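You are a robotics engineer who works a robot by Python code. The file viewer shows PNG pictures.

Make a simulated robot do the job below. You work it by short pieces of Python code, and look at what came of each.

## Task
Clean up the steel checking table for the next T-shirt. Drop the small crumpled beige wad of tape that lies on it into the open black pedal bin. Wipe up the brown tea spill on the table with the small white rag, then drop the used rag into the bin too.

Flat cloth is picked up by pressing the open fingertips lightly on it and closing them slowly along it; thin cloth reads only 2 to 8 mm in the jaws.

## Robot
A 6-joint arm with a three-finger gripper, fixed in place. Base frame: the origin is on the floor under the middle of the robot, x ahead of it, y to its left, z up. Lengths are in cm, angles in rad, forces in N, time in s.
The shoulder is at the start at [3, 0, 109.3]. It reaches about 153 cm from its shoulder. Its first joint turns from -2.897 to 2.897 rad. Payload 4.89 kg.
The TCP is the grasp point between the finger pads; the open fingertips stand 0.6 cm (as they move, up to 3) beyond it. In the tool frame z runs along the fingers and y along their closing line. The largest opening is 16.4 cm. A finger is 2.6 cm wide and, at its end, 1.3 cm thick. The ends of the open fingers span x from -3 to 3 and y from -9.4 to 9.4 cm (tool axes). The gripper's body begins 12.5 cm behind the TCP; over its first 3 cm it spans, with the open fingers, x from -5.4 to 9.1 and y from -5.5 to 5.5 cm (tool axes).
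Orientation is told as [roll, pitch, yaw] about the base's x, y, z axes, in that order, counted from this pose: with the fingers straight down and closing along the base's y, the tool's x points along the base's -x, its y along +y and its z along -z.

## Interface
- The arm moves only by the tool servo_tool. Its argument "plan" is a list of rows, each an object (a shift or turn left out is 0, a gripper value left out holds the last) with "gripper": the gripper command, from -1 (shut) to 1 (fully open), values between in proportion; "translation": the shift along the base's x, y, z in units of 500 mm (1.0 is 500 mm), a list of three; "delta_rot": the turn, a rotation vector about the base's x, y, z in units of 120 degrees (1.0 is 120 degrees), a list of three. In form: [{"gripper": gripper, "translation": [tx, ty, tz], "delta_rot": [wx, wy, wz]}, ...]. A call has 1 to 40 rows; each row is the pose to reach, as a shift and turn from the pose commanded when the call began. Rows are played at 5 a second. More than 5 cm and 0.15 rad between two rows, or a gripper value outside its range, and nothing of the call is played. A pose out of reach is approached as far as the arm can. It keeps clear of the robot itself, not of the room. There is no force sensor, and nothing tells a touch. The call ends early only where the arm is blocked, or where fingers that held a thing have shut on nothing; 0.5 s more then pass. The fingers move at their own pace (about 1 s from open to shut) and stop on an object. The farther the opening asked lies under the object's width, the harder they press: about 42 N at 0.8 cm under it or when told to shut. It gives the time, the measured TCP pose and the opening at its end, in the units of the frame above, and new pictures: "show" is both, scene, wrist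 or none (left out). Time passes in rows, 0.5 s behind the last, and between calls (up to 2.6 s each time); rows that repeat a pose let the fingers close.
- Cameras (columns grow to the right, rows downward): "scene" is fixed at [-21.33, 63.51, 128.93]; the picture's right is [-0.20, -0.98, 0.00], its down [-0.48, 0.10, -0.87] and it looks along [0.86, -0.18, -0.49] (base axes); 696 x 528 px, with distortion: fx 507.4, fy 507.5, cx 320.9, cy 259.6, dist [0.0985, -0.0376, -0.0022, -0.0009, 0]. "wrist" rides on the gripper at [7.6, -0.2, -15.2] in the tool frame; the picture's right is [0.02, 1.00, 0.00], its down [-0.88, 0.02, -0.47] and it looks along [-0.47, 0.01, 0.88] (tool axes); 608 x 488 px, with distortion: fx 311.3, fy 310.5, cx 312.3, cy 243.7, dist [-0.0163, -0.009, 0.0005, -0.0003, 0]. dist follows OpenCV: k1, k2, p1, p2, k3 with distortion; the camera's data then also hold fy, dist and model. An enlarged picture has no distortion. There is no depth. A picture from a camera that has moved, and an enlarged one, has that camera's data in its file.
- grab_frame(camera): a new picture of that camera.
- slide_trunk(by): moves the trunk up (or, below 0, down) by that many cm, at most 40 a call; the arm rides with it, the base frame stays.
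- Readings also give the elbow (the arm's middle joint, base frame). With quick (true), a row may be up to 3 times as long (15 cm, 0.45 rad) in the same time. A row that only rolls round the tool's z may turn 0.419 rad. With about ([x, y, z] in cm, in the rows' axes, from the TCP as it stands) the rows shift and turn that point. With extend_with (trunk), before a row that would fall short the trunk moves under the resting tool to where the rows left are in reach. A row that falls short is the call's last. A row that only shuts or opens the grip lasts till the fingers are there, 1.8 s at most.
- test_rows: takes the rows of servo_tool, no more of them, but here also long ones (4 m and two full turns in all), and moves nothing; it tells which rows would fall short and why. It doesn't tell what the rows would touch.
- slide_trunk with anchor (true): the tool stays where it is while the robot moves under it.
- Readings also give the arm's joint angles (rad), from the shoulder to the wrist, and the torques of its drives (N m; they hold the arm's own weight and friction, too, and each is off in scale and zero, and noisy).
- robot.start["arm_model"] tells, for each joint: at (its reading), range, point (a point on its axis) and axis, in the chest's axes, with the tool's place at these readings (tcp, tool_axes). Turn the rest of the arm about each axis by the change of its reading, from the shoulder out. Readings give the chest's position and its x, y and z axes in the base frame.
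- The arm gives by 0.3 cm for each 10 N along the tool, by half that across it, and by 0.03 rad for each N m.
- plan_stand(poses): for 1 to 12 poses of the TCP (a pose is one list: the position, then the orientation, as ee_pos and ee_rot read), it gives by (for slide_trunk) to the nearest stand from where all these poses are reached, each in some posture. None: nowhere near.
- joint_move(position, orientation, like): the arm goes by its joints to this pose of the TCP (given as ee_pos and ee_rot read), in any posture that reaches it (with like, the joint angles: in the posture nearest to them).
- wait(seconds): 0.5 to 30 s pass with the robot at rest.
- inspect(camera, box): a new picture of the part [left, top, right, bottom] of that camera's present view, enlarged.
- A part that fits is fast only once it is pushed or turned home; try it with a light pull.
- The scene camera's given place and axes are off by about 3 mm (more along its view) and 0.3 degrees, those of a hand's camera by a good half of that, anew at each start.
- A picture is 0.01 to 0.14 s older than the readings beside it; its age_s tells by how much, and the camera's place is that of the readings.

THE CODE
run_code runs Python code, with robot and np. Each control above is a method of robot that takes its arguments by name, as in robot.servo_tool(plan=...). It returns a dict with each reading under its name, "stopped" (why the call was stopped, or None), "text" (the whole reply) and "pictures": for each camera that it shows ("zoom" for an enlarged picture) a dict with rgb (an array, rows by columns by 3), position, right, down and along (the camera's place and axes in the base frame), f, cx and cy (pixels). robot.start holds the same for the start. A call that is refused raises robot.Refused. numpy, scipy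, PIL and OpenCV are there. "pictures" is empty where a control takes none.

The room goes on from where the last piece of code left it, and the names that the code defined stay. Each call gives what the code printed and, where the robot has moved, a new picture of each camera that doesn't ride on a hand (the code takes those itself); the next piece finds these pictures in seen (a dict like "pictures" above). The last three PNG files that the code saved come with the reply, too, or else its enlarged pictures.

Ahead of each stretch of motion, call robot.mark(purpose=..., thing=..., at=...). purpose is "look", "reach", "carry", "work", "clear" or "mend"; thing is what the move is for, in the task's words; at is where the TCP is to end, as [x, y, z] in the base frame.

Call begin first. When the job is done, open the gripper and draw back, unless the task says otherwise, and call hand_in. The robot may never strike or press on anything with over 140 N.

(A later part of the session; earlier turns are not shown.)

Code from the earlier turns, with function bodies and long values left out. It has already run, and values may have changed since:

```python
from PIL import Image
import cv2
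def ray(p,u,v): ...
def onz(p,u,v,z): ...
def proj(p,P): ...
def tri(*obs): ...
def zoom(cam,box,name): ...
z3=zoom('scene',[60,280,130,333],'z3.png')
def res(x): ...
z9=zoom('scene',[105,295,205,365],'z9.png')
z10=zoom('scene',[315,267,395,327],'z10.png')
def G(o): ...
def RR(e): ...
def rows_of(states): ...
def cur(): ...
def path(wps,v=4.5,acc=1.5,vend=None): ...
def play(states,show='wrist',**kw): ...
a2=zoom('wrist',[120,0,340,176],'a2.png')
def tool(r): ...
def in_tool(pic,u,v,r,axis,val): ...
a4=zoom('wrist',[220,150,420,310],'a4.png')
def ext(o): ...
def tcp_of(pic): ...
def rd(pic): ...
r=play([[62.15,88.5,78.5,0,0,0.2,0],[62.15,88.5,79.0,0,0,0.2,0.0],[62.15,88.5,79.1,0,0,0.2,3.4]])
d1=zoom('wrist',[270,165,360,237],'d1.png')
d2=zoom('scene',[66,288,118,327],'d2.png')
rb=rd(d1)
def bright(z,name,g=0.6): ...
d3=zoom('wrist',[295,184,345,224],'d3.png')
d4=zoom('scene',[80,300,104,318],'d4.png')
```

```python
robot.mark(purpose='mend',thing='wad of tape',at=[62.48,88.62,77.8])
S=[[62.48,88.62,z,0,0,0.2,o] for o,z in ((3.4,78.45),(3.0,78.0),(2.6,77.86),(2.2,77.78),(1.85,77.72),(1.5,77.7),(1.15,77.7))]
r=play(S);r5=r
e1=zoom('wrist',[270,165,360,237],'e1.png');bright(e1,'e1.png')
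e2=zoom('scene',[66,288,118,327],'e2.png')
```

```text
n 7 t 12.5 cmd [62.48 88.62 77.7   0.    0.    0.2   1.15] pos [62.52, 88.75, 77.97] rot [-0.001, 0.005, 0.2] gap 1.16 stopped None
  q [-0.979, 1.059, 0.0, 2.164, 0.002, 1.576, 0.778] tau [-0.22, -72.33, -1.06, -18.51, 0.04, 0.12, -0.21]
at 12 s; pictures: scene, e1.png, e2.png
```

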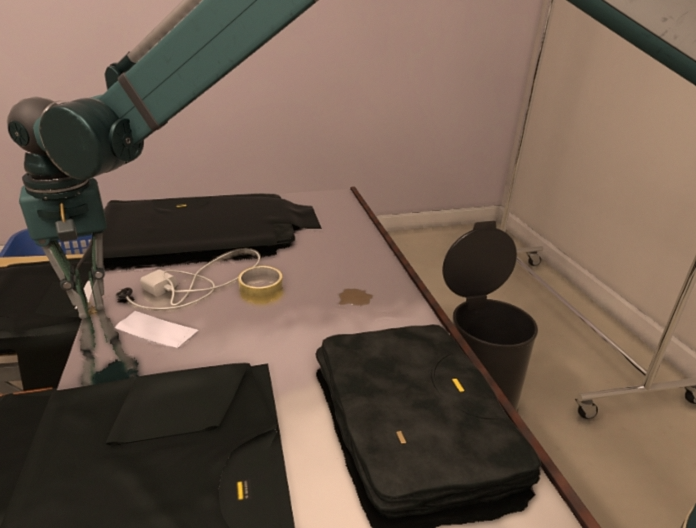

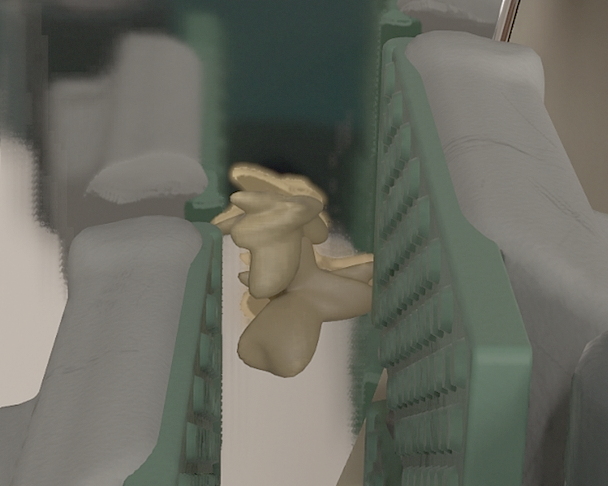

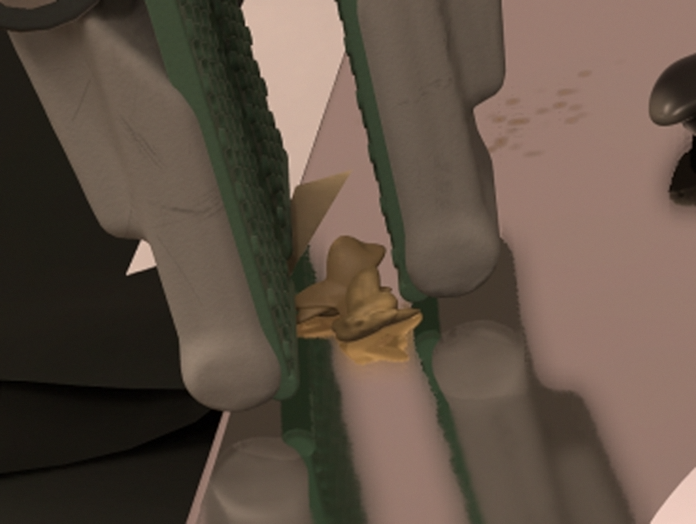

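```python
print(rd(e1))
robot.mark(purpose='carry',thing='wad of tape',at=[62.4,88.0,80])
S=[[62.48,88.62,78.1,0,0,0.2,1.15],[62.48,88.55,78.7,0,0,0.2,1.15],[62.45,88.3,79.4,0,0,0.2,1.15],[62.4,88.0,80,0,0,0.2,1.15]]
r=play(S);r6=r
f1=zoom('wrist',[270,165,360,237],'f1.png');bright(f1,'f1.png')
f2=zoom('scene',[60,276,128,327],'f2.png')
```

```text
{'ee_pos': array([62.569, 88.833, 78.175]), 'ee_rot': array([-0.004,  0.003,  0.203])}
n 4 t 13.8 cmd [62.4  88.   80.    0.    0.    0.2   1.15] pos [62.53, 88.18, 79.93] rot [-0.001, 0.003, 0.2] gap 1.11 stopped None
  q [-0.977, 1.03, 0.0, 2.154, 0.002, 1.574, 0.777] tau [-0.83, -77.98, -1.44, -23.62, -0.08, 0.52, -0.21]
at 14 s; pictures: scene, f1.png, f2.png
```

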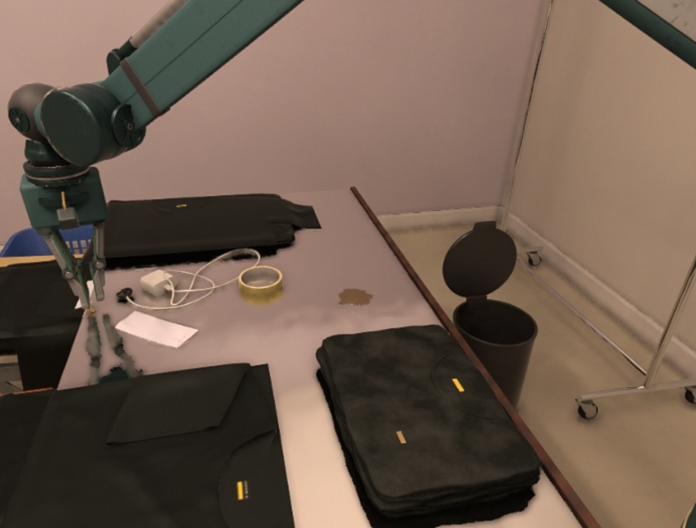

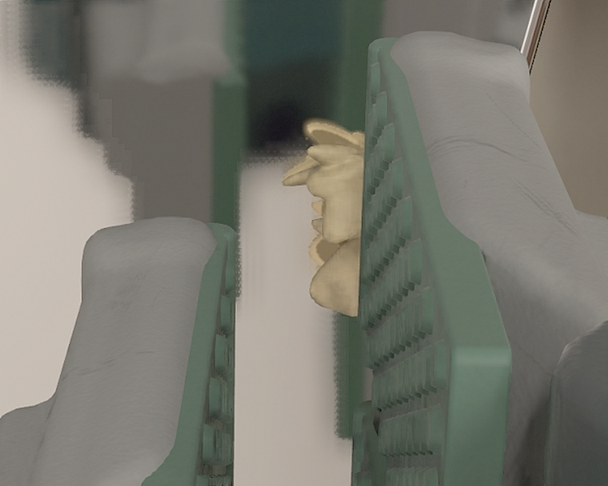

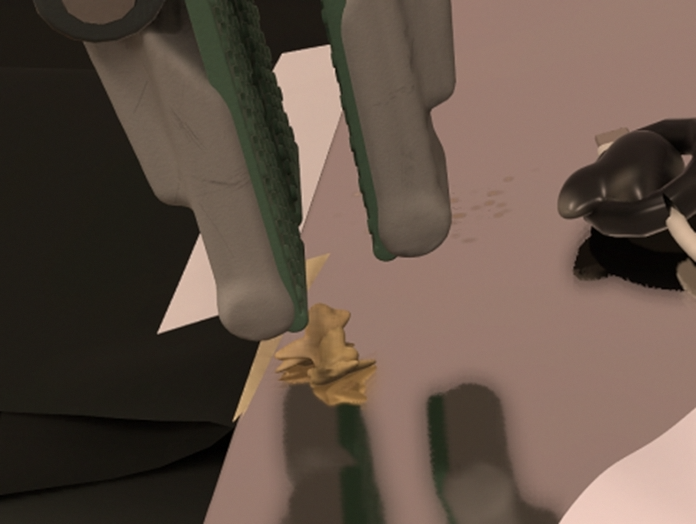

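```python
H=75.3
rb=rd(d3)
sp_w=onz(d3,117,183,H+0.06)
# remove the scene camera's local bias with the low spike as reference
o,d=ray(d4,413,299);bias=(np.eye(3)-np.outer(d,d))@(sp_w-o);print('bias',bias)
def fix(p): q=dict(p);q['position']=p['position']+bias;return q
P={}
for nm,a,b in (('spike',(413,299),(117,183)),('noseL',(389,302),(160,121)),('noseR',(319,327),(315,128)),('wing',(262,294),(421,288)),('wing2',(264,313),(424,230)),('headL',(373,233),(176,385)),('head',(328,218),(258,422)),('saus',(350,252),(222,285))):
    P[nm],e=tri((fix(d4),*a),(d3,*b));print(nm,P[nm]-sp_w,e)
print('now spike',onz(fix(f2),376,363,H+.06),onz(f1,282,184,H+.06),'was',sp_w)
print('now noseL',onz(fix(f2),361,363,H+.4),onz(f1,307,151,H+.4),'was',P['noseL'])
print('now headL',onz(fix(f2),350,314,P['headL'][2]),onz(f1,310,292,P['headL'][2]),'was',P['headL'])
print(rd(f1))
```

```text
bias [-0.385  0.543 -0.357]
spike [-0. -0.  0.] [0.0, 0.0]
noseL [-0.489  0.13   0.307] [0.0, 0.0]
noseR [-0.564  0.94   0.114] [0.0, 0.0]
wing [0.145 1.683 0.209] [0.0, 0.0]
wing2 [-0.145  1.629  0.125] [0.0, 0.0]
headL [0.885 0.515 0.426] [0.0, 0.0]
head [0.876 0.961 0.711] [0.0, 0.0]
saus [0.199 0.615 0.628] [0.0, 0.0]
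now spike [61.464 87.965 75.36 ] [61.596 87.865 75.36 ] was [61.488 88.06  75.36 ]
now noseL [60.985 88.068 75.7  ] [61.106 88.003 75.7  ] was [60.999 88.19  75.667]
now headL [62.484 88.478 75.786] [62.485 88.354 75.786] was [62.373 88.575 75.786]
{'ee_pos': array([62.418, 88.132, 80.092]), 'ee_rot': array([-0.004,  0.001,  0.204])}
at 14 s; pictures: none, as the robot has not moved
```

```python
for q in [(264,185),(255,215),(245,260),(225,155),(165,200)]: print(onz(a4,*q,H+0.8))
print(onz(fix(f2),558,208,H+0.8))
yaw=-1.07;tx=-np.array([np.cos(yaw),np.sin(yaw)]);ty=np.array([-np.sin(yaw),np.cos(yaw)])
for s in (1,-1):
    T=np.array([61.85,88.45])-s*0.85*tx
    print(T,[T+a*tx+b*ty for a,b in ((-3,2.9),(-3,1.6),(3,1.6),(1.3,-1.6),(-1.3,-2.9))])
```

```text
[64.956 85.16  76.1  ]
[66.001 85.047 76.1  ]
[67.615 84.981 76.1  ]
[64.196 83.831 76.1  ]
[65.984 82.202 76.1  ]
[64.815 85.231 76.1  ]
[62.258 87.704] [array([66.242, 86.465]), array([65.102, 85.841]), array([62.221, 91.104]), array([60.23 , 88.077]), array([60.338, 85.172])]
[61.442 89.196] [array([65.426, 87.956]), array([64.286, 87.332]), array([61.405, 92.595]), array([59.414, 89.568]), array([59.522, 86.663])]
at 14 s; pictures: none, as the robot has not moved
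```

```python
robot.mark(purpose='mend',thing='wad of tape',at=[61.4,89.05,78.0])
S=path([[61.6,88.85,80.4,0,0,-0.4,2.4],[61.4,89.05,79.6,0,0,-0.95,3.4],[61.4,89.05,78.0,0,0,-1.07,3.4]],v=4.5,acc=1.5,vend=0.8)
r=play(S);r7=r
g1=zoom('wrist',[270,180,360,252],'g1.png');bright(g1,'g1.png');print(rd(g1))
g2=zoom('scene',[54,280,122,331],'g2.png')
```

```text
n 14 t 16.9 cmd [61.4  89.05 78.    0.    0.   -1.07  3.4 ] pos [61.39, 89.22, 78.14] rot [-0.001, -0.001, -1.071] gap 3.39 stopped None
  q [-0.99, 1.054, 0.0, 2.169, 0.002, 1.573, 2.061] tau [-1.87, -78.43, -0.1, -23.5, 0.01, 0.48, -0.26]
{'ee_pos': array([61.5  , 89.321, 78.152]), 'ee_rot': array([-0.003, -0.   , -1.068])}
at 17 s; pictures: scene, g1.png, g2.png
```

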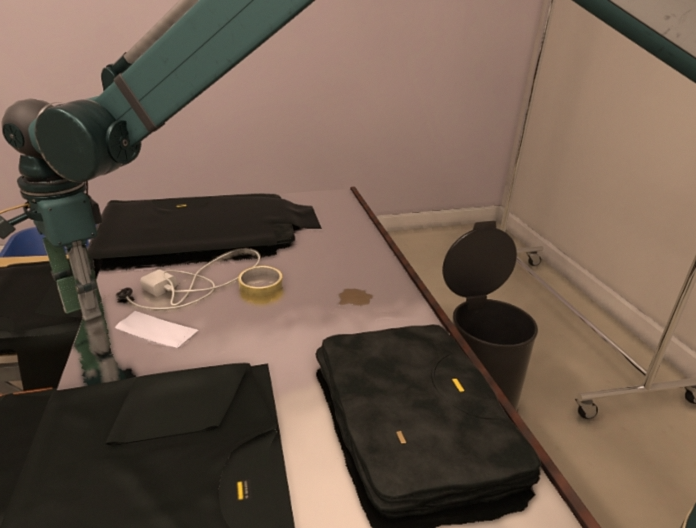

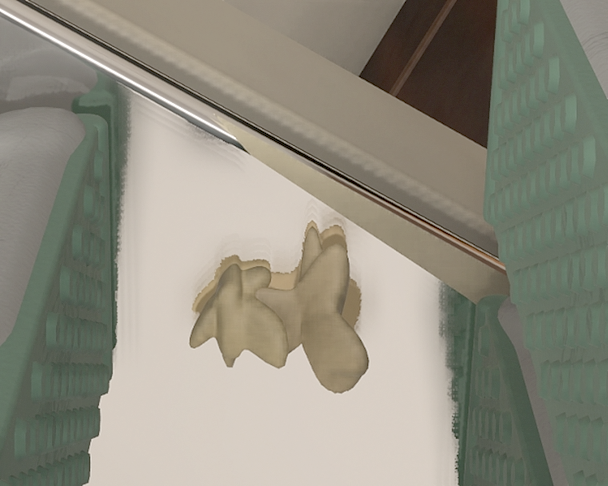

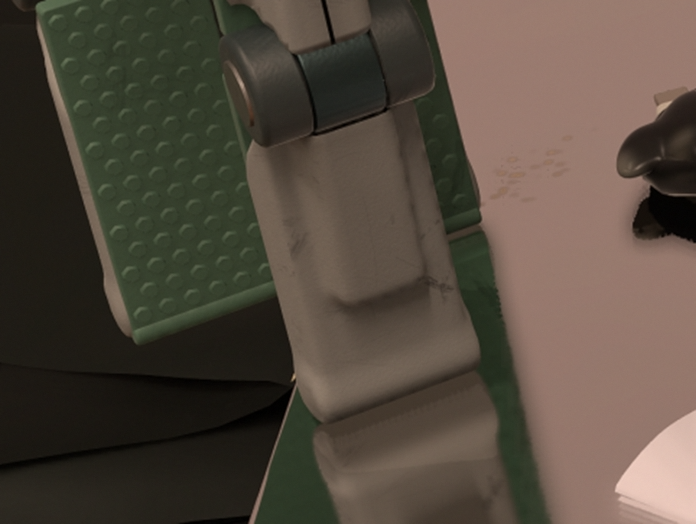

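```python
rb=rd(g1);print(in_tool(g1,190,345,rb,2,2.4),in_tool(g1,368,365,rb,2,2.2),in_tool(g1,478,298,rb,2,2.7),in_tool(g1,100,113,rb,2,2.7))
robot.mark(purpose='mend',thing='wad of tape',at=[61.28,88.98,77.92])
S=[[61.28,88.98,z,0,0,-1.07,o] for o,z in ((2.7,77.98),(2.1,77.94),(1.7,77.92),(1.3,77.92))]
r=play(S)
h1=zoom('wrist',[270,180,360,252],'h1.png');bright(h1,'h1.png');print(rd(h1))
h2=zoom('scene',[54,280,122,331],'h2.png')
```

```text
[-0.921 -0.9    2.4  ] [-0.998  0.757  2.2  ] [-0.525  1.789  2.7  ] [ 1.227 -1.715  2.7  ]
n 4 t 18.0 cmd [61.28 88.98 77.92  0.    0.   -1.07  1.3 ] pos [61.27, 89.04, 78.0] rot [0.0, -0.001, -1.071] gap 1.72 stopped None
  q [-0.991, 1.051, 0.0, 2.175, 0.002, 1.571, 2.061] tau [-1.38, -77.91, -0.24, -23.33, 0.04, 0.51, -0.23]
{'ee_pos': array([61.283, 89.186, 78.062]), 'ee_rot': array([-0.  , -0.  , -1.07])}
at 18 s; pictures: scene, h1.png, h2.png
```

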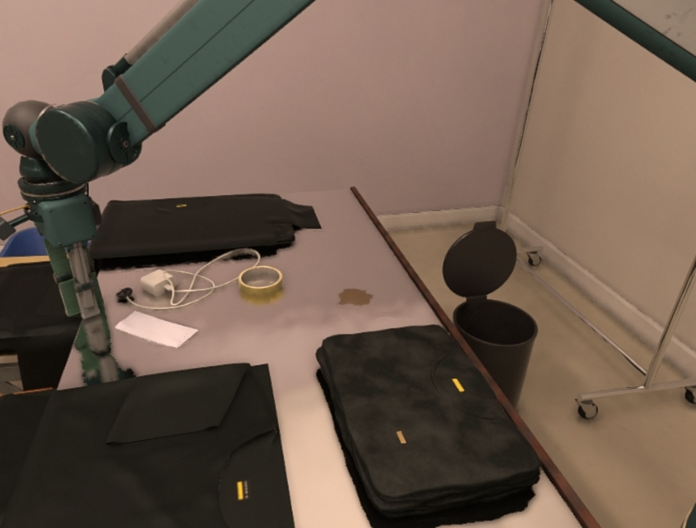

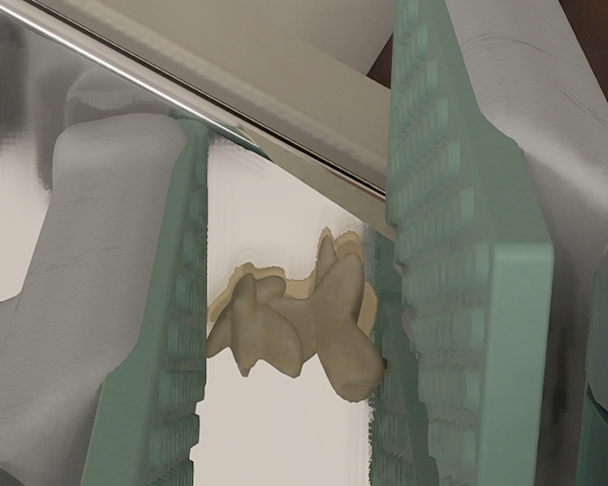

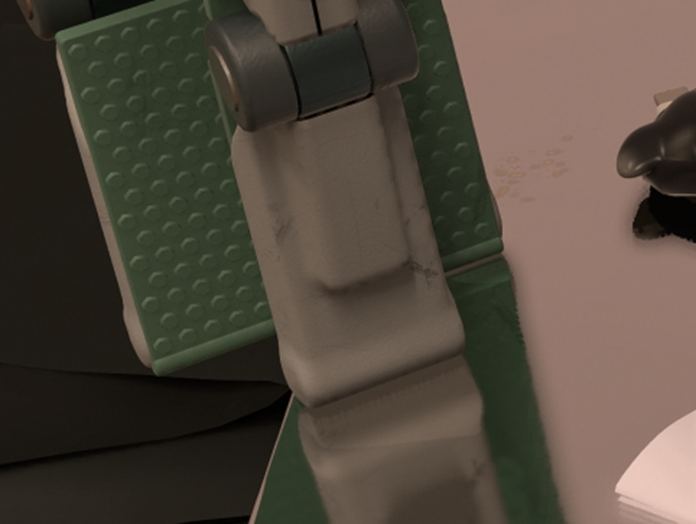

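```python
robot.mark(purpose='carry',thing='wad of tape',at=[93,-15,42])
S=path([[61.28,88.9,80,0,0,-1.07,1.3],[61.0,86.5,84,0,0,-1.04,1.3]],v=3,acc=0.8,vend=1.5)
r=play(S)
i1=zoom('wrist',[240,156,390,276],'i1.png');bright(i1,'i1.png')
w3=r['pictures']['wrist'];Image.fromarray(w3['rgb']).save('w3.png')
```

```text
n 5 t 19.5 cmd [61.   86.5  84.    0.    0.   -1.04  1.3 ] pos [60.98, 86.51, 84.13] rot [0.002, 0.0, -1.038] gap 1.72 stopped None
  q [-0.981, 0.955, 0.0, 2.145, 0.0, 1.571, 2.019] tau [-0.88, -76.7, -0.01, -23.19, -0.01, 0.22, -0.23]
at 19 s; pictures: scene, i1.png, w3.png
```

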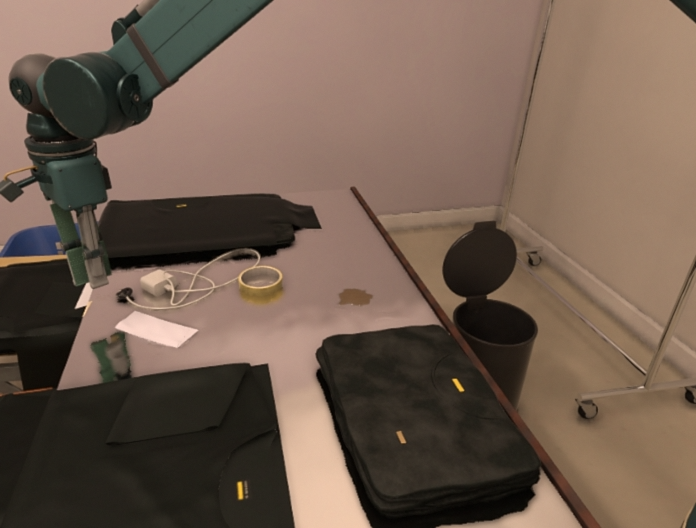

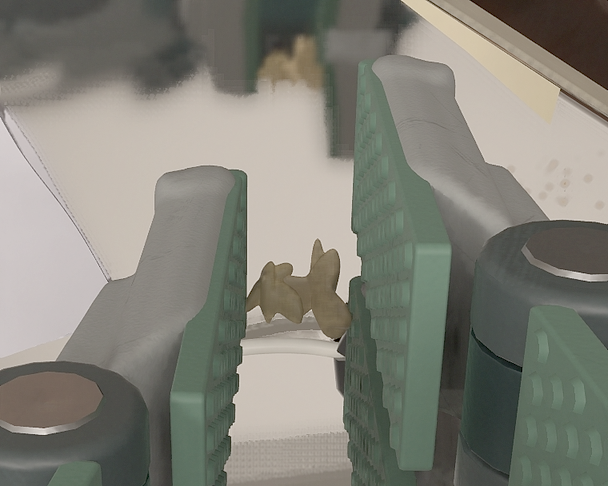

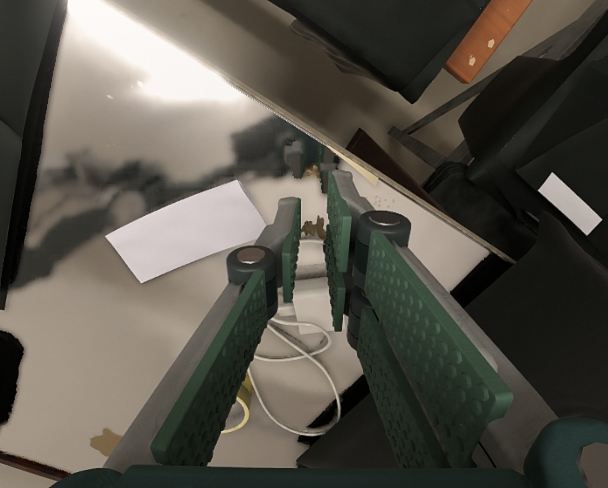

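```python
i2=zoom('wrist',[90,155,290,315],'i2.png')
robot.mark(purpose='carry',thing='wad of tape',at=[92.5,-14.9,41])
S=path([[63,62,88.5,0,0,-1.0,1.3],[72,22,87,0,0,-0.95,1.3],[85,-4,71,0,0,-0.9,1.3],[91.5,-14,52,0,0,-0.86,1.3],[92.5,-14.9,41,0,0,-0.85,1.3]],v=4.6,acc=1.0)
print(len(S),robot.test_rows(plan=rows_of(S))['text'])
r=play(S)
w4=r['pictures']['wrist'];bright(w4,'w4.png')
```

```text
34 every row is in reach
n 34 t 26.7 cmd [ 92.5  -14.9   41.     0.     0.    -0.85   1.3 ] pos [92.53, -14.84, 40.91] rot [-0.001, -0.001, -0.855] gap 1.72 stopped None
  q [0.164, 1.381, 0.0, 2.717, -0.003, 1.571, 0.691] tau [-1.63, -73.43, -0.59, -13.24, 0.08, 0.52, -0.07]
at 27 s; pictures: scene, i2.png, w4.png
```

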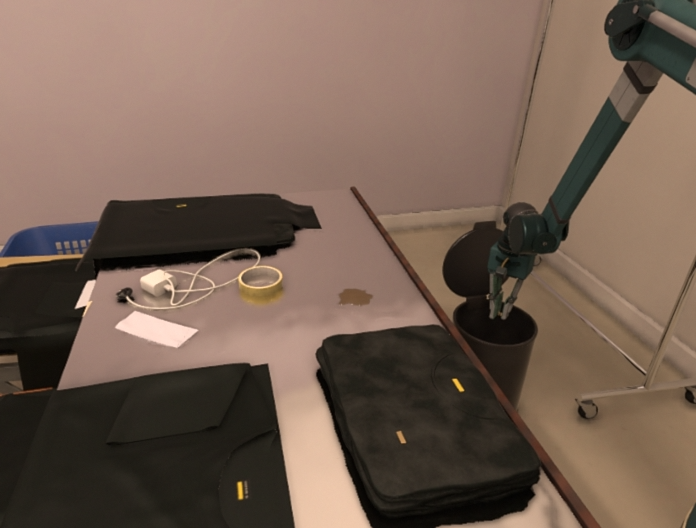

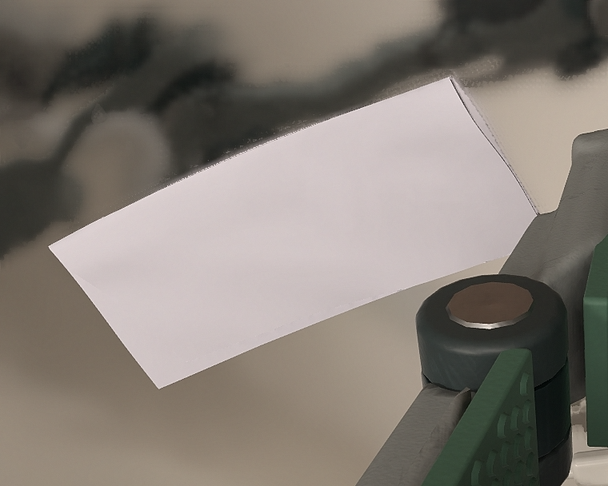

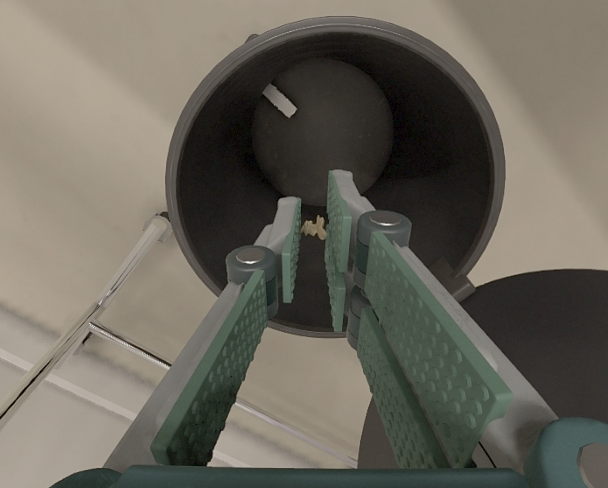

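```python
print([onz(w4,*q,35.2) for q in [(166,185),(505,180),(340,16),(320,337)]])
robot.mark(purpose='clear',thing='wad of tape',at=[92.5,-14.9,41])
r=play([[92.5,-14.9,41,0,0,-0.85,7.0]])
j1=zoom('wrist',[220,50,420,210],'j1.png');bright(j1,'j1.png')
print('rag',[onz(i2,*q,H+0.2) for q in [(49,246),(160,388),(451,77),(538,213)]])
print([onz(a2,*q,H+0.2) for q in [(56,60),(528,289),(426,418)]])
print([onz(fix(z9),*q,H+0.1) for q in [(502,386),(647,263),(70,246),(205,125),(585,258)]])
print('spill',[onz(fix(z10),*q,H) for q in [(205,320),(207,240),(255,195),(345,188),(438,207),(503,255),(475,318),(390,338),(300,318)]])
print(tri((w3,91,443),(fix(z10),300,325)),onz(w3,106,429,H))
```

```text
[array([ 84.298, -20.882,  35.2  ]), array([101.479,  -4.719,  35.2  ]), array([86.473, -5.794, 35.2  ]), array([102.051, -24.171,  35.2  ])]
n 1 t 27.9 cmd [ 92.5  -14.9   41.     0.     0.    -0.85   7.  ] pos [92.52, -14.83, 40.94] rot [-0.001, -0.001, -0.855] gap 7.02 stopped None
  q [0.162, 1.381, 0.0, 2.717, -0.003, 1.571, 0.691] tau [-1.16, -73.05, -0.24, -12.5, -0.06, 0.46, -0.2]
rag [array([48.069, 73.337, 75.5  ]), array([52.283, 70.112, 75.5  ]), array([55.752, 83.908, 75.5  ]), array([59.513, 81.636, 75.5  ])]
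[array([52.34 , 70.322, 75.5  ]), array([55.751, 84.053, 75.5  ]), array([60.127, 81.416, 75.5  ])]
[array([47.854, 73.628, 75.4  ]), array([51.963, 70.37 , 75.4  ]), array([55.499, 84.136, 75.4  ]), array([60.206, 81.472, 75.4  ]), array([52.471, 71.843, 75.4  ])]
spill [array([55.038, 44.869, 75.3  ]), array([58.096, 44.096, 75.3  ]), array([59.683, 42.61 , 75.3  ]), array([59.559, 40.554, 75.3  ]), array([58.371, 38.722, 75.3  ]), array([56.194, 37.865, 75.3  ]), array([53.941, 39.169, 75.3  ]), array([53.574, 41.161, 75.3  ]), array([54.7  , 42.852, 75.3  ])]
(array([54.083, 42.845, 76.311]), [0.68, 0.68]) [55.207 43.796 75.3  ]
at 28 s; pictures: scene, j1.png
```

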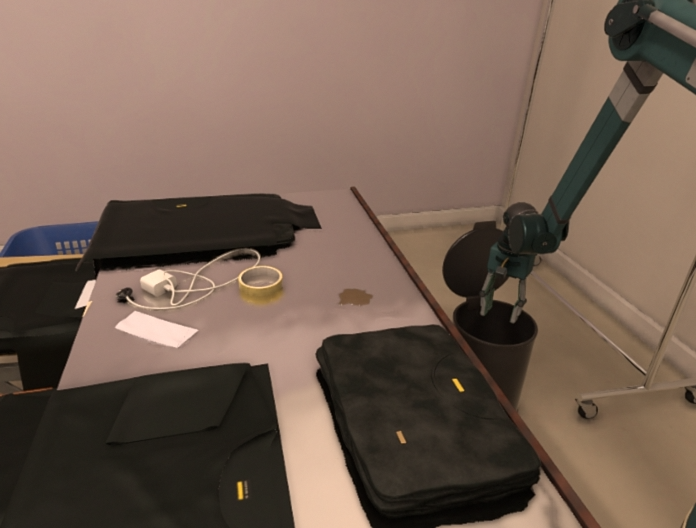

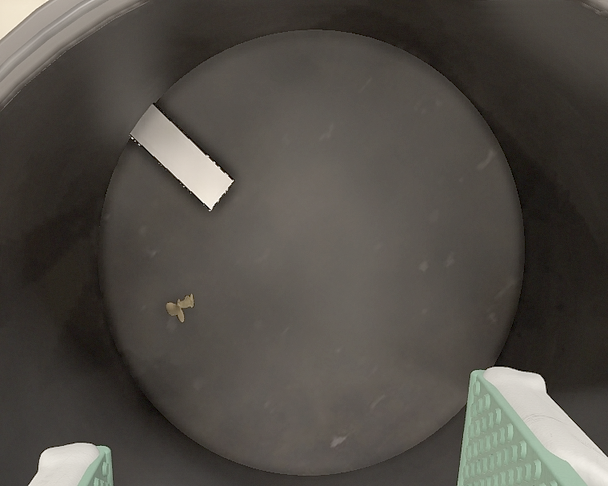

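```python
print('cable',[onz(a2,*q,H+.2) for q in [(230,370),(330,405),(420,478),(80,405)]])
robot.mark(purpose='reach',thing='white rag',at=[54.0,77.25,78.2])
S=path([[91,-13.5,54,0,0,-0.84,7],[83,-2,74,0,0,-0.8,6.8],[69,24,89,0,0,-0.73,6.4],[56.5,64,88.5,0,0,-0.64,6.0],[54.1,76.3,83,0,0,-0.62,6.0],[54.0,77.25,78.6,0,0,-0.62,6.0]],v=4.7,acc=1.5,vend=0.6)
print(len(S),robot.test_rows(plan=rows_of(S))['text'])
r=play(S)
k1=zoom('wrist',[160,80,460,320],'k1.png');print(rd(k1))
k2=zoom('scene',[95,275,225,372],'k2.png')
```

```text
cable [array([59.716, 75.064, 75.5  ]), array([60.255, 78.284, 75.5  ]), array([62.141, 81.442, 75.5  ]), array([61.662, 70.24 , 75.5  ])]
34 every row is in reach
n 34 t 35.1 cmd [54.   77.25 78.6   0.    0.   -0.62  6.  ] pos [53.95, 77.54, 78.43] rot [-0.001, 0.001, -0.621] gap 6.03 stopped None
  q [-0.99, 0.862, 0.0, 2.381, 0.0, 1.571, 1.611] tau [-1.43, -69.01, -0.07, -20.43, 0.09, 0.45, -0.19]
{'ee_pos': array([53.884, 77.513, 78.643]), 'ee_rot': array([-0.001, -0.004, -0.62 ])}
at 35 s; pictures: scene, k1.png, k2.png
```

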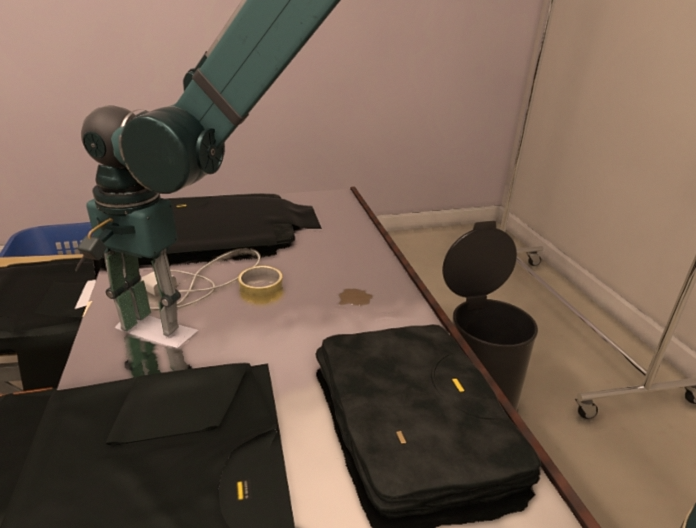

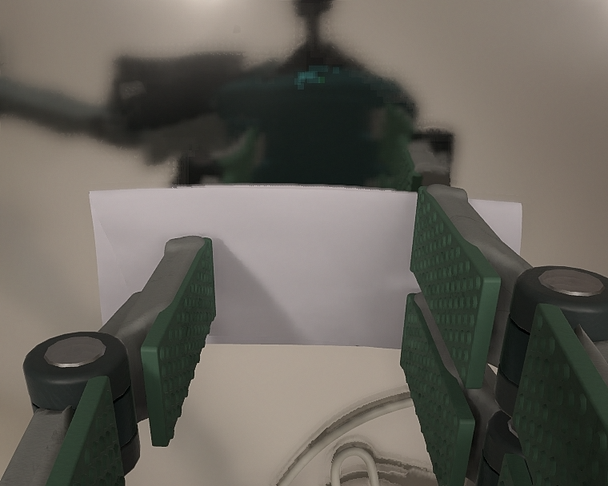

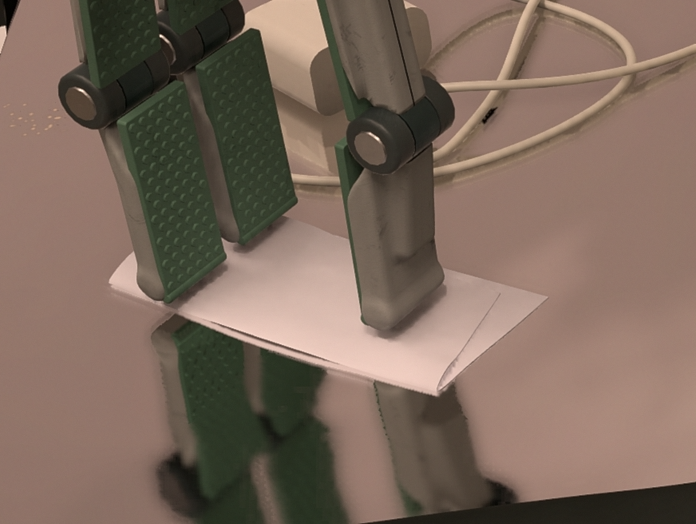

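```python
robot.mark(purpose='reach',thing='white rag',at=[54.0,77.2,77.85])
S=[[54.0,77.2,78.25,0,0,-0.62,6.0],[54.0,77.2,78.02,0,0,-0.62,6.0]]
for o in np.linspace(5.5,0,12): S.append([54.0,77.2,75.05+ext(o),0,0,-0.62,o])
r=play(S)
l1=zoom('wrist',[200,110,430,294],'l1.png');print(rd(l1))
l2=zoom('scene',[95,275,225,372],'l2.png')
```

```text
n 14 t 91.3 cmd [54.    77.2   77.771  0.     0.    -0.62   0.   ] pos [54.15, 77.3, 77.84] rot [0.001, -0.001, -0.621] gap 0.3 stopped None
  q [-0.988, 0.869, 0.0, 2.389, -0.002, 1.569, 1.609] tau [-0.94, -66.55, -0.1, -18.12, 0.0, 0.34, -0.15]
{'ee_pos': array([54.022, 77.313, 77.933]), 'ee_rot': array([ 0.   , -0.005, -0.62 ])}
at 91 s; pictures: scene, l1.png, l2.png
```

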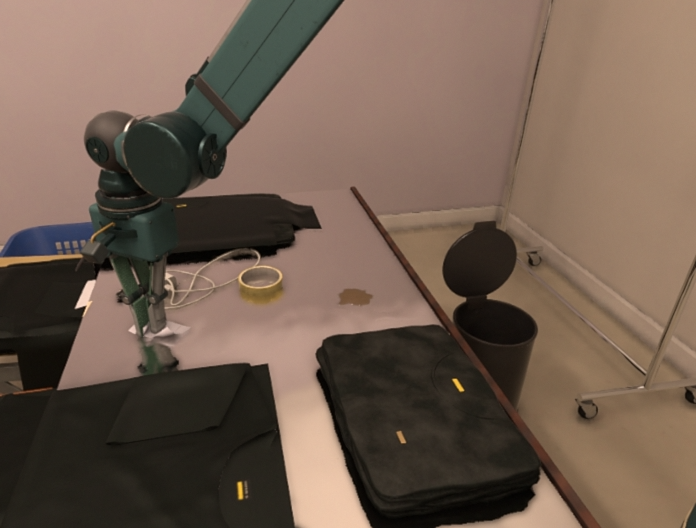

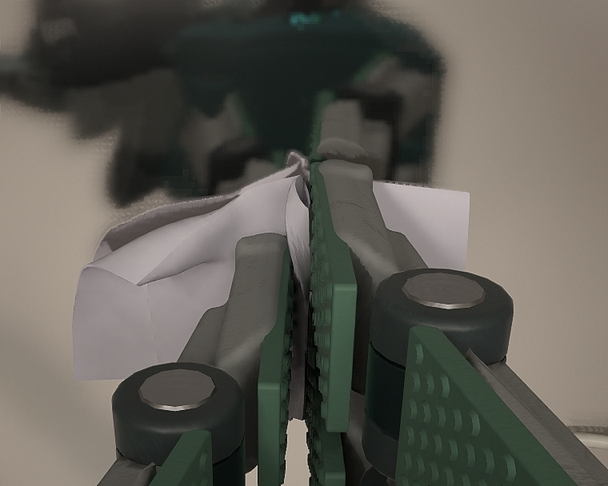

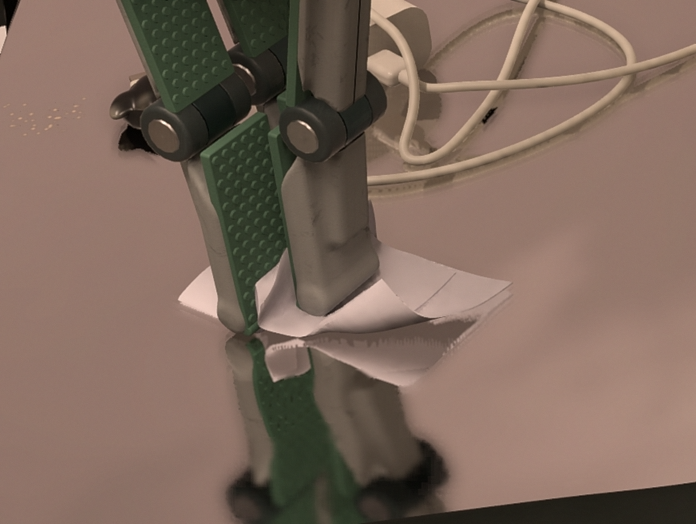

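```python
robot.mark(purpose='carry',thing='white rag',at=[55.2,48.0,80])
S=path([[53.8,76.0,81.5,0,0,-0.58,0],[53.3,66,84,0,0,-0.35,0],[54,54,83,0,0,-0.06,0],[55.0,48.8,80.5,0,0,0,0]],v=4,acc=1.0)
r=play(S)
m1=zoom('wrist',[120,70,460,342],'m1.png');print(rd(m1))
m2=zoom('scene',[260,235,400,340],'m2.png')
```

```text
n 12 t 94.1 cmd [55.  48.8 80.5  0.   0.  -0.   0. ] pos [54.98, 49.13, 80.46] rot [0.005, 0.004, 0.0] gap 0.3 stopped None
  q [-0.754, 0.618, 0.0, 2.621, 0.005, 1.569, 0.754] tau [-1.2, -51.08, -0.05, -15.32, 0.01, 0.43, -0.17]
{'ee_pos': array([54.97 , 49.083, 80.498]), 'ee_rot': array([0.004, 0.002, 0.001])}
at 94 s; pictures: scene, m1.png, m2.png
```

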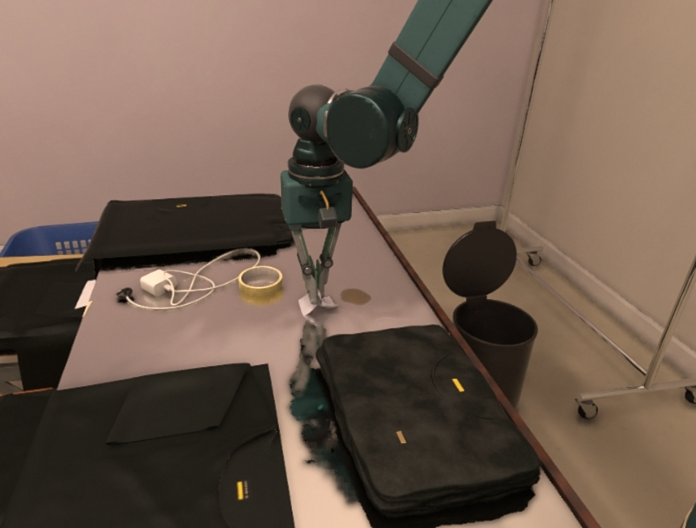

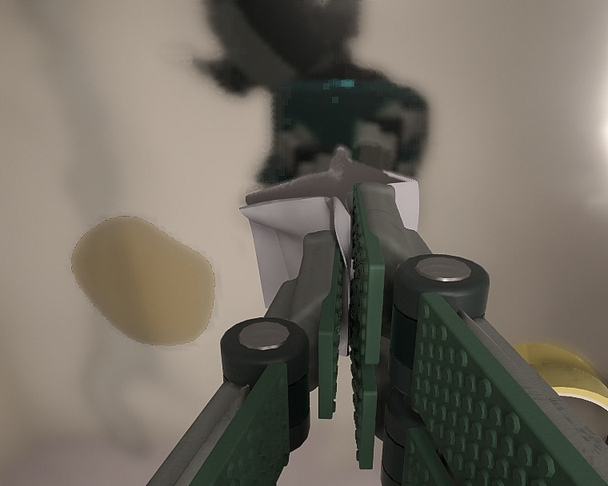

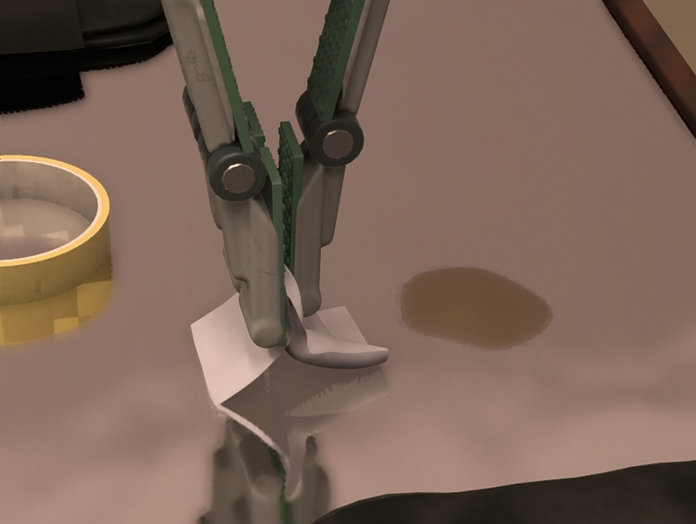

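```python
sp=np.array([onz(m1,*q,H) for q in [(72,262),(90,228),(128,216),(170,235),(212,268),(208,322),(165,345),(120,332),(85,295)]]);print(sp.min(0),sp.max(0))
robot.mark(purpose='work',thing='tea spill',at=[55.4,35.5,77.8])
S=list(path([[55.2,48.4,78.6,0,0,0,0],[55.4,47.2,77.8,0,0,0,0],[55.4,45,77.75,0,0,0,0],[55.4,35.0,77.75,0,0,0,0]],v=1.0,acc=0.6))
r=play(S)
n1=zoom('wrist',[160,70,500,342],'n1.png');print(rd(n1))
n2=zoom('scene',[295,240,435,345],'n2.png')
```

```text
[54.239 38.168 75.3  ] [60.053 43.761 75.3  ]
n 17 t 97.9 cmd [55.4  35.   77.75  0.    0.    0.    0.  ] pos [55.43, 35.15, 77.87] rot [0.005, 0.003, 0.0] gap 0.3 stopped None
  q [-0.588, 0.592, 0.0, 2.766, 0.005, 1.569, 0.59] tau [-0.58, -44.77, -0.45, -10.45, -0.09, 1.16, -0.2]
{'ee_pos': array([55.417, 35.229, 78.099]), 'ee_rot': array([ 0.002, -0.001, -0.001])}
at 98 s; pictures: scene, n1.png, n2.png
```

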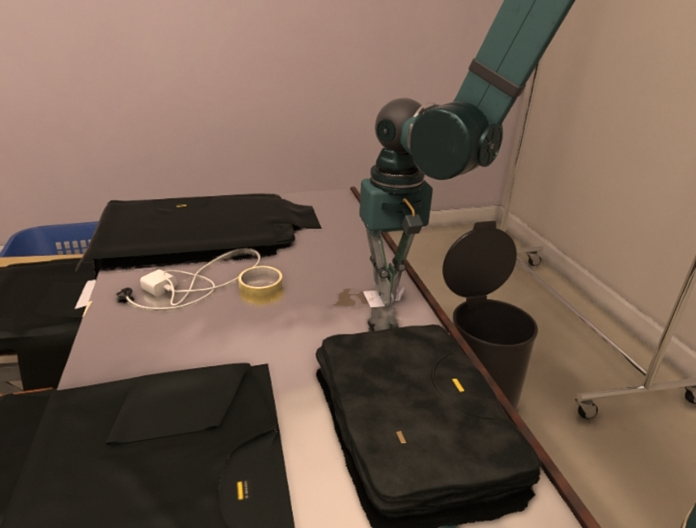

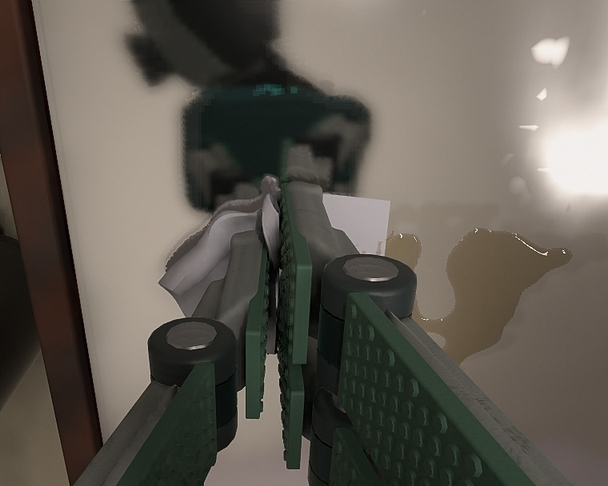

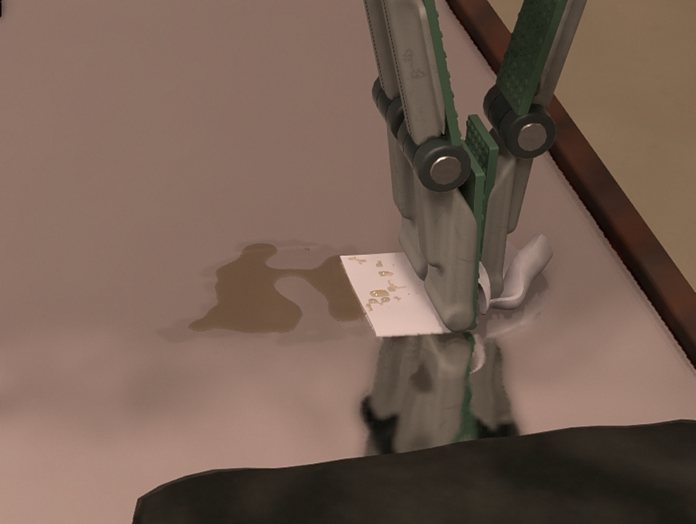

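```python
def top(pic,name=None,xr=(48,66),yr=(30,52),k=32,gain=None):
    xs=np.linspace(xr[1],xr[0],int((xr[1]-xr[0])*k));ys=np.linspace(yr[1],yr[0],int((yr[1]-yr[0])*k))
    X,Y=np.meshgrid(xs,ys,indexing='ij');Q=np.stack([X,Y,np.full_like(X,H)],-1)-pic['position']
    z=Q@pic['along'];u=Q@pic['right']/z*pic['f']+pic['cx'];v=Q@pic['down']/z*pic.get('fy',pic['f'])+pic['cy']
    im=cv2.remap(np.ascontiguousarray(pic['rgb']),u.astype('float32'),v.astype('float32'),cv2.INTER_LINEAR)
    raw=im.copy()
    if gain: im=np.clip((im.astype(float)-np.median(im,axis=(0,1)))*gain+140,0,255).astype('uint8')
    for x in range(xr[0],xr[1]+1,2):
        yy=int((xr[1]-x)*k);cv2.line(im,(0,yy),(10,yy),(0,255,0));cv2.putText(im,str(x),(12,yy+4),0,0.4,(0,255,0))
    for y in range(yr[0],yr[1]+1,2):
        xx=int((yr[1]-y)*k);cv2.line(im,(xx,0),(xx,10),(0,255,0));cv2.putText(im,str(y),(xx-8,22),0,0.4,(0,255,0))
    if name: Image.fromarray(im).save(name)
    return raw
n3=zoom('scene',[318,262,414,334],'n3.png');_=top(fix(n3),'t1.png',gain=2);_=top(n1,'t2.png')
```

```text
at 98 s; pictures: n3.png, t1.png, t2.png
```

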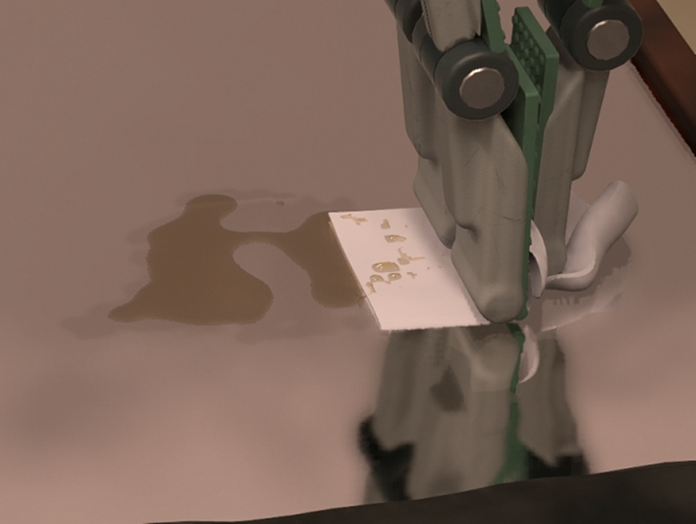

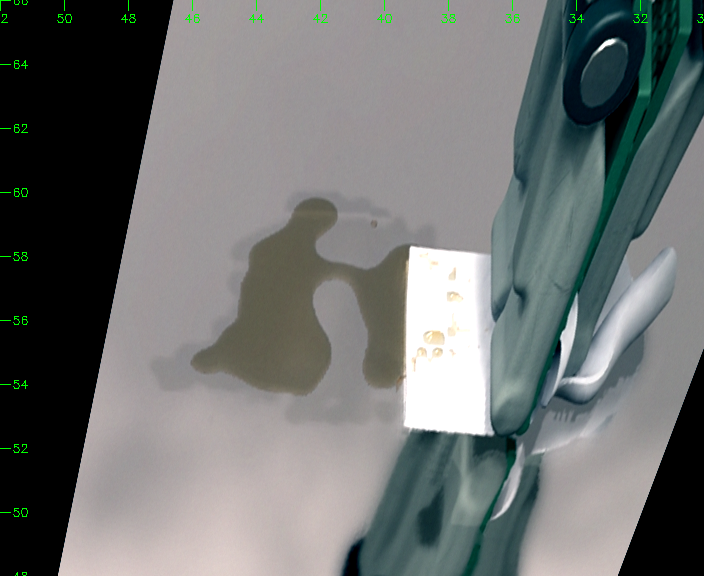

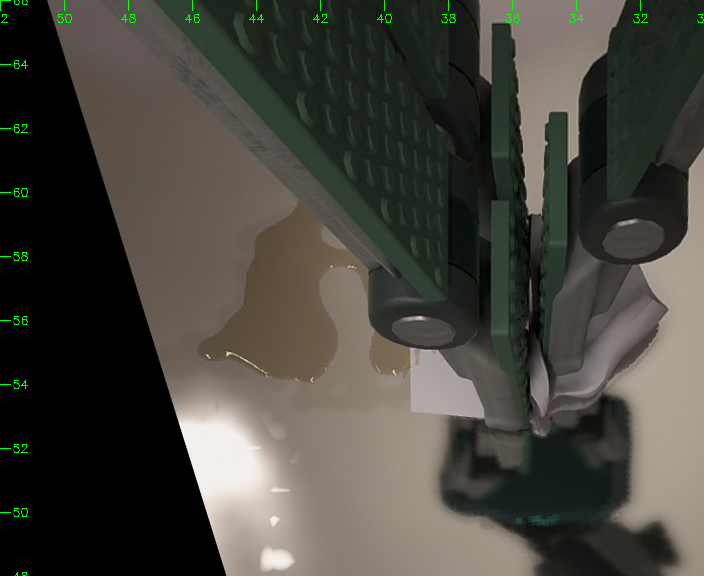

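```python
robot.mark(purpose='work',thing='tea spill',at=[57.6,48.5,77.8])
S=list(path([[57.0,35.6,77.72,0,0,0,0],[57.7,38,77.7,0,0,0,0],[57.7,44,77.7,0,0,0,0],[57.0,48.5,77.7,0,0,0,0]],v=0.6,acc=0.5))
r=play(S)
o1=zoom('wrist',[60,70,400,342],'o1.png');print(rd(o1))
o2=zoom('scene',[280,250,410,348],'o2.png');_=top(fix(o2),'t1.png',gain=2)
```

```text
n 26 t 103.6 cmd [57.  48.5 77.7  0.   0.   0.   0. ] pos [57.12, 48.53, 77.97] rot [-0.002, 0.0, -0.001] gap 0.3 stopped None
  q [-0.731, 0.67, 0.0, 2.648, -0.002, 1.573, 0.733] tau [-1.41, -49.79, 0.16, -13.71, 0.53, -0.03, -0.19]
{'ee_pos': array([57.081, 48.646, 77.93 ]), 'ee_rot': array([-0.004, -0.003, -0.001])}
at 104 s; pictures: scene, o1.png, o2.png, t1.png
```

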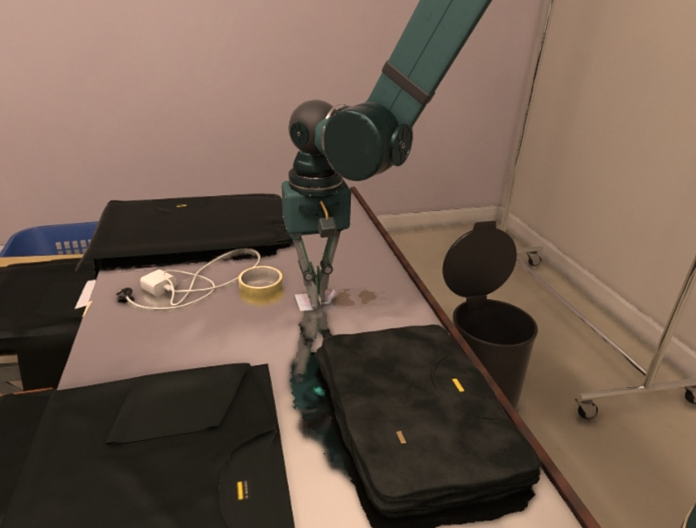

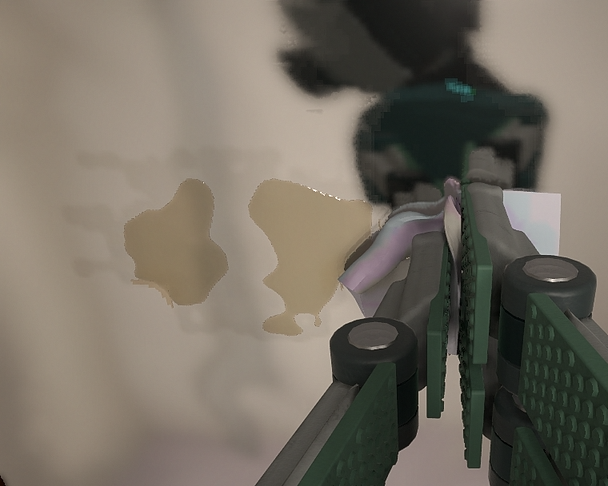

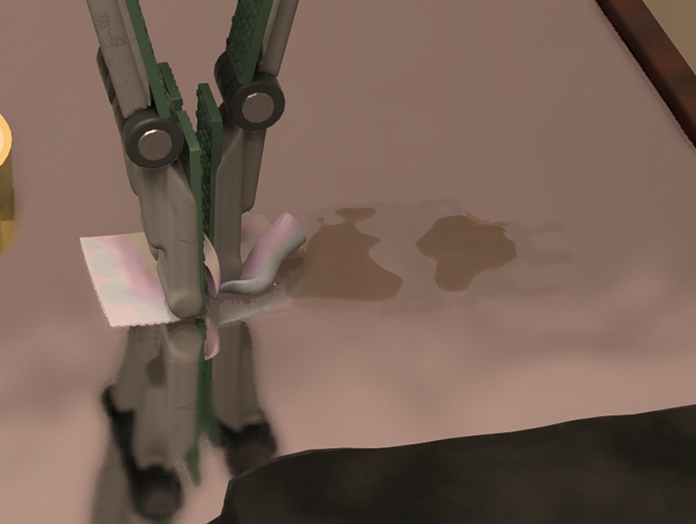

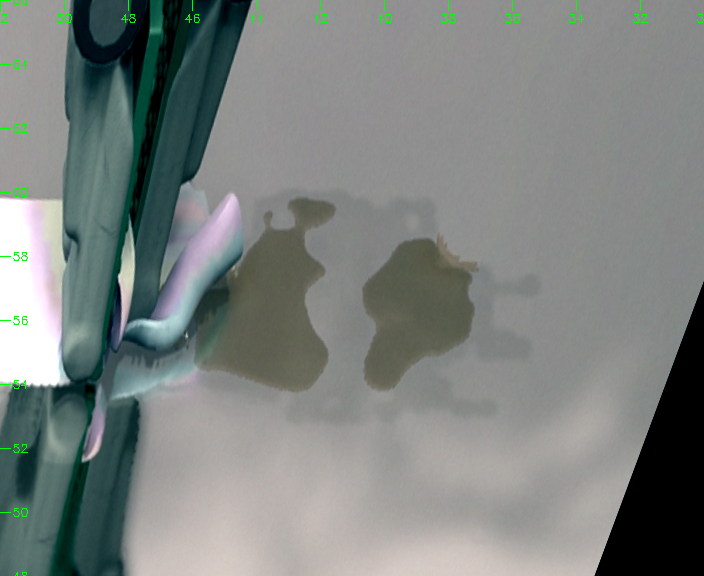

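```python
robot.mark(purpose='work',thing='tea spill',at=[56.2,33.0,77.8])
S=list(path([[56.4,47.3,77.45,0,0,0,0],[56.2,45,77.42,0,0,0,0],[56.2,33.0,77.42,0,0,0,0]],v=0.42,acc=0.5))
r=play(S)
o1=zoom('wrist',[200,70,540,342],'o1.png');print(rd(o1))
o2=zoom('scene',[305,250,435,348],'o2.png');_=top(fix(o2),'t1.png',gain=2)
```

```text
n 38 t 111.7 cmd [56.2  33.   77.42  0.    0.    0.    0.  ] pos [56.19, 33.26, 77.88] rot [0.004, 0.0, 0.001] gap 0.3 stopped None
  q [-0.555, 0.588, 0.0, 2.772, 0.005, 1.569, 0.555] tau [-0.2, -42.01, -0.15, -8.88, -0.2, 0.73, -0.21]
{'ee_pos': array([56.06 , 33.163, 77.905]), 'ee_rot': array([ 0.   , -0.001, -0.   ])}
at 113 s; pictures: scene, o1.png, o2.png, t1.png
```

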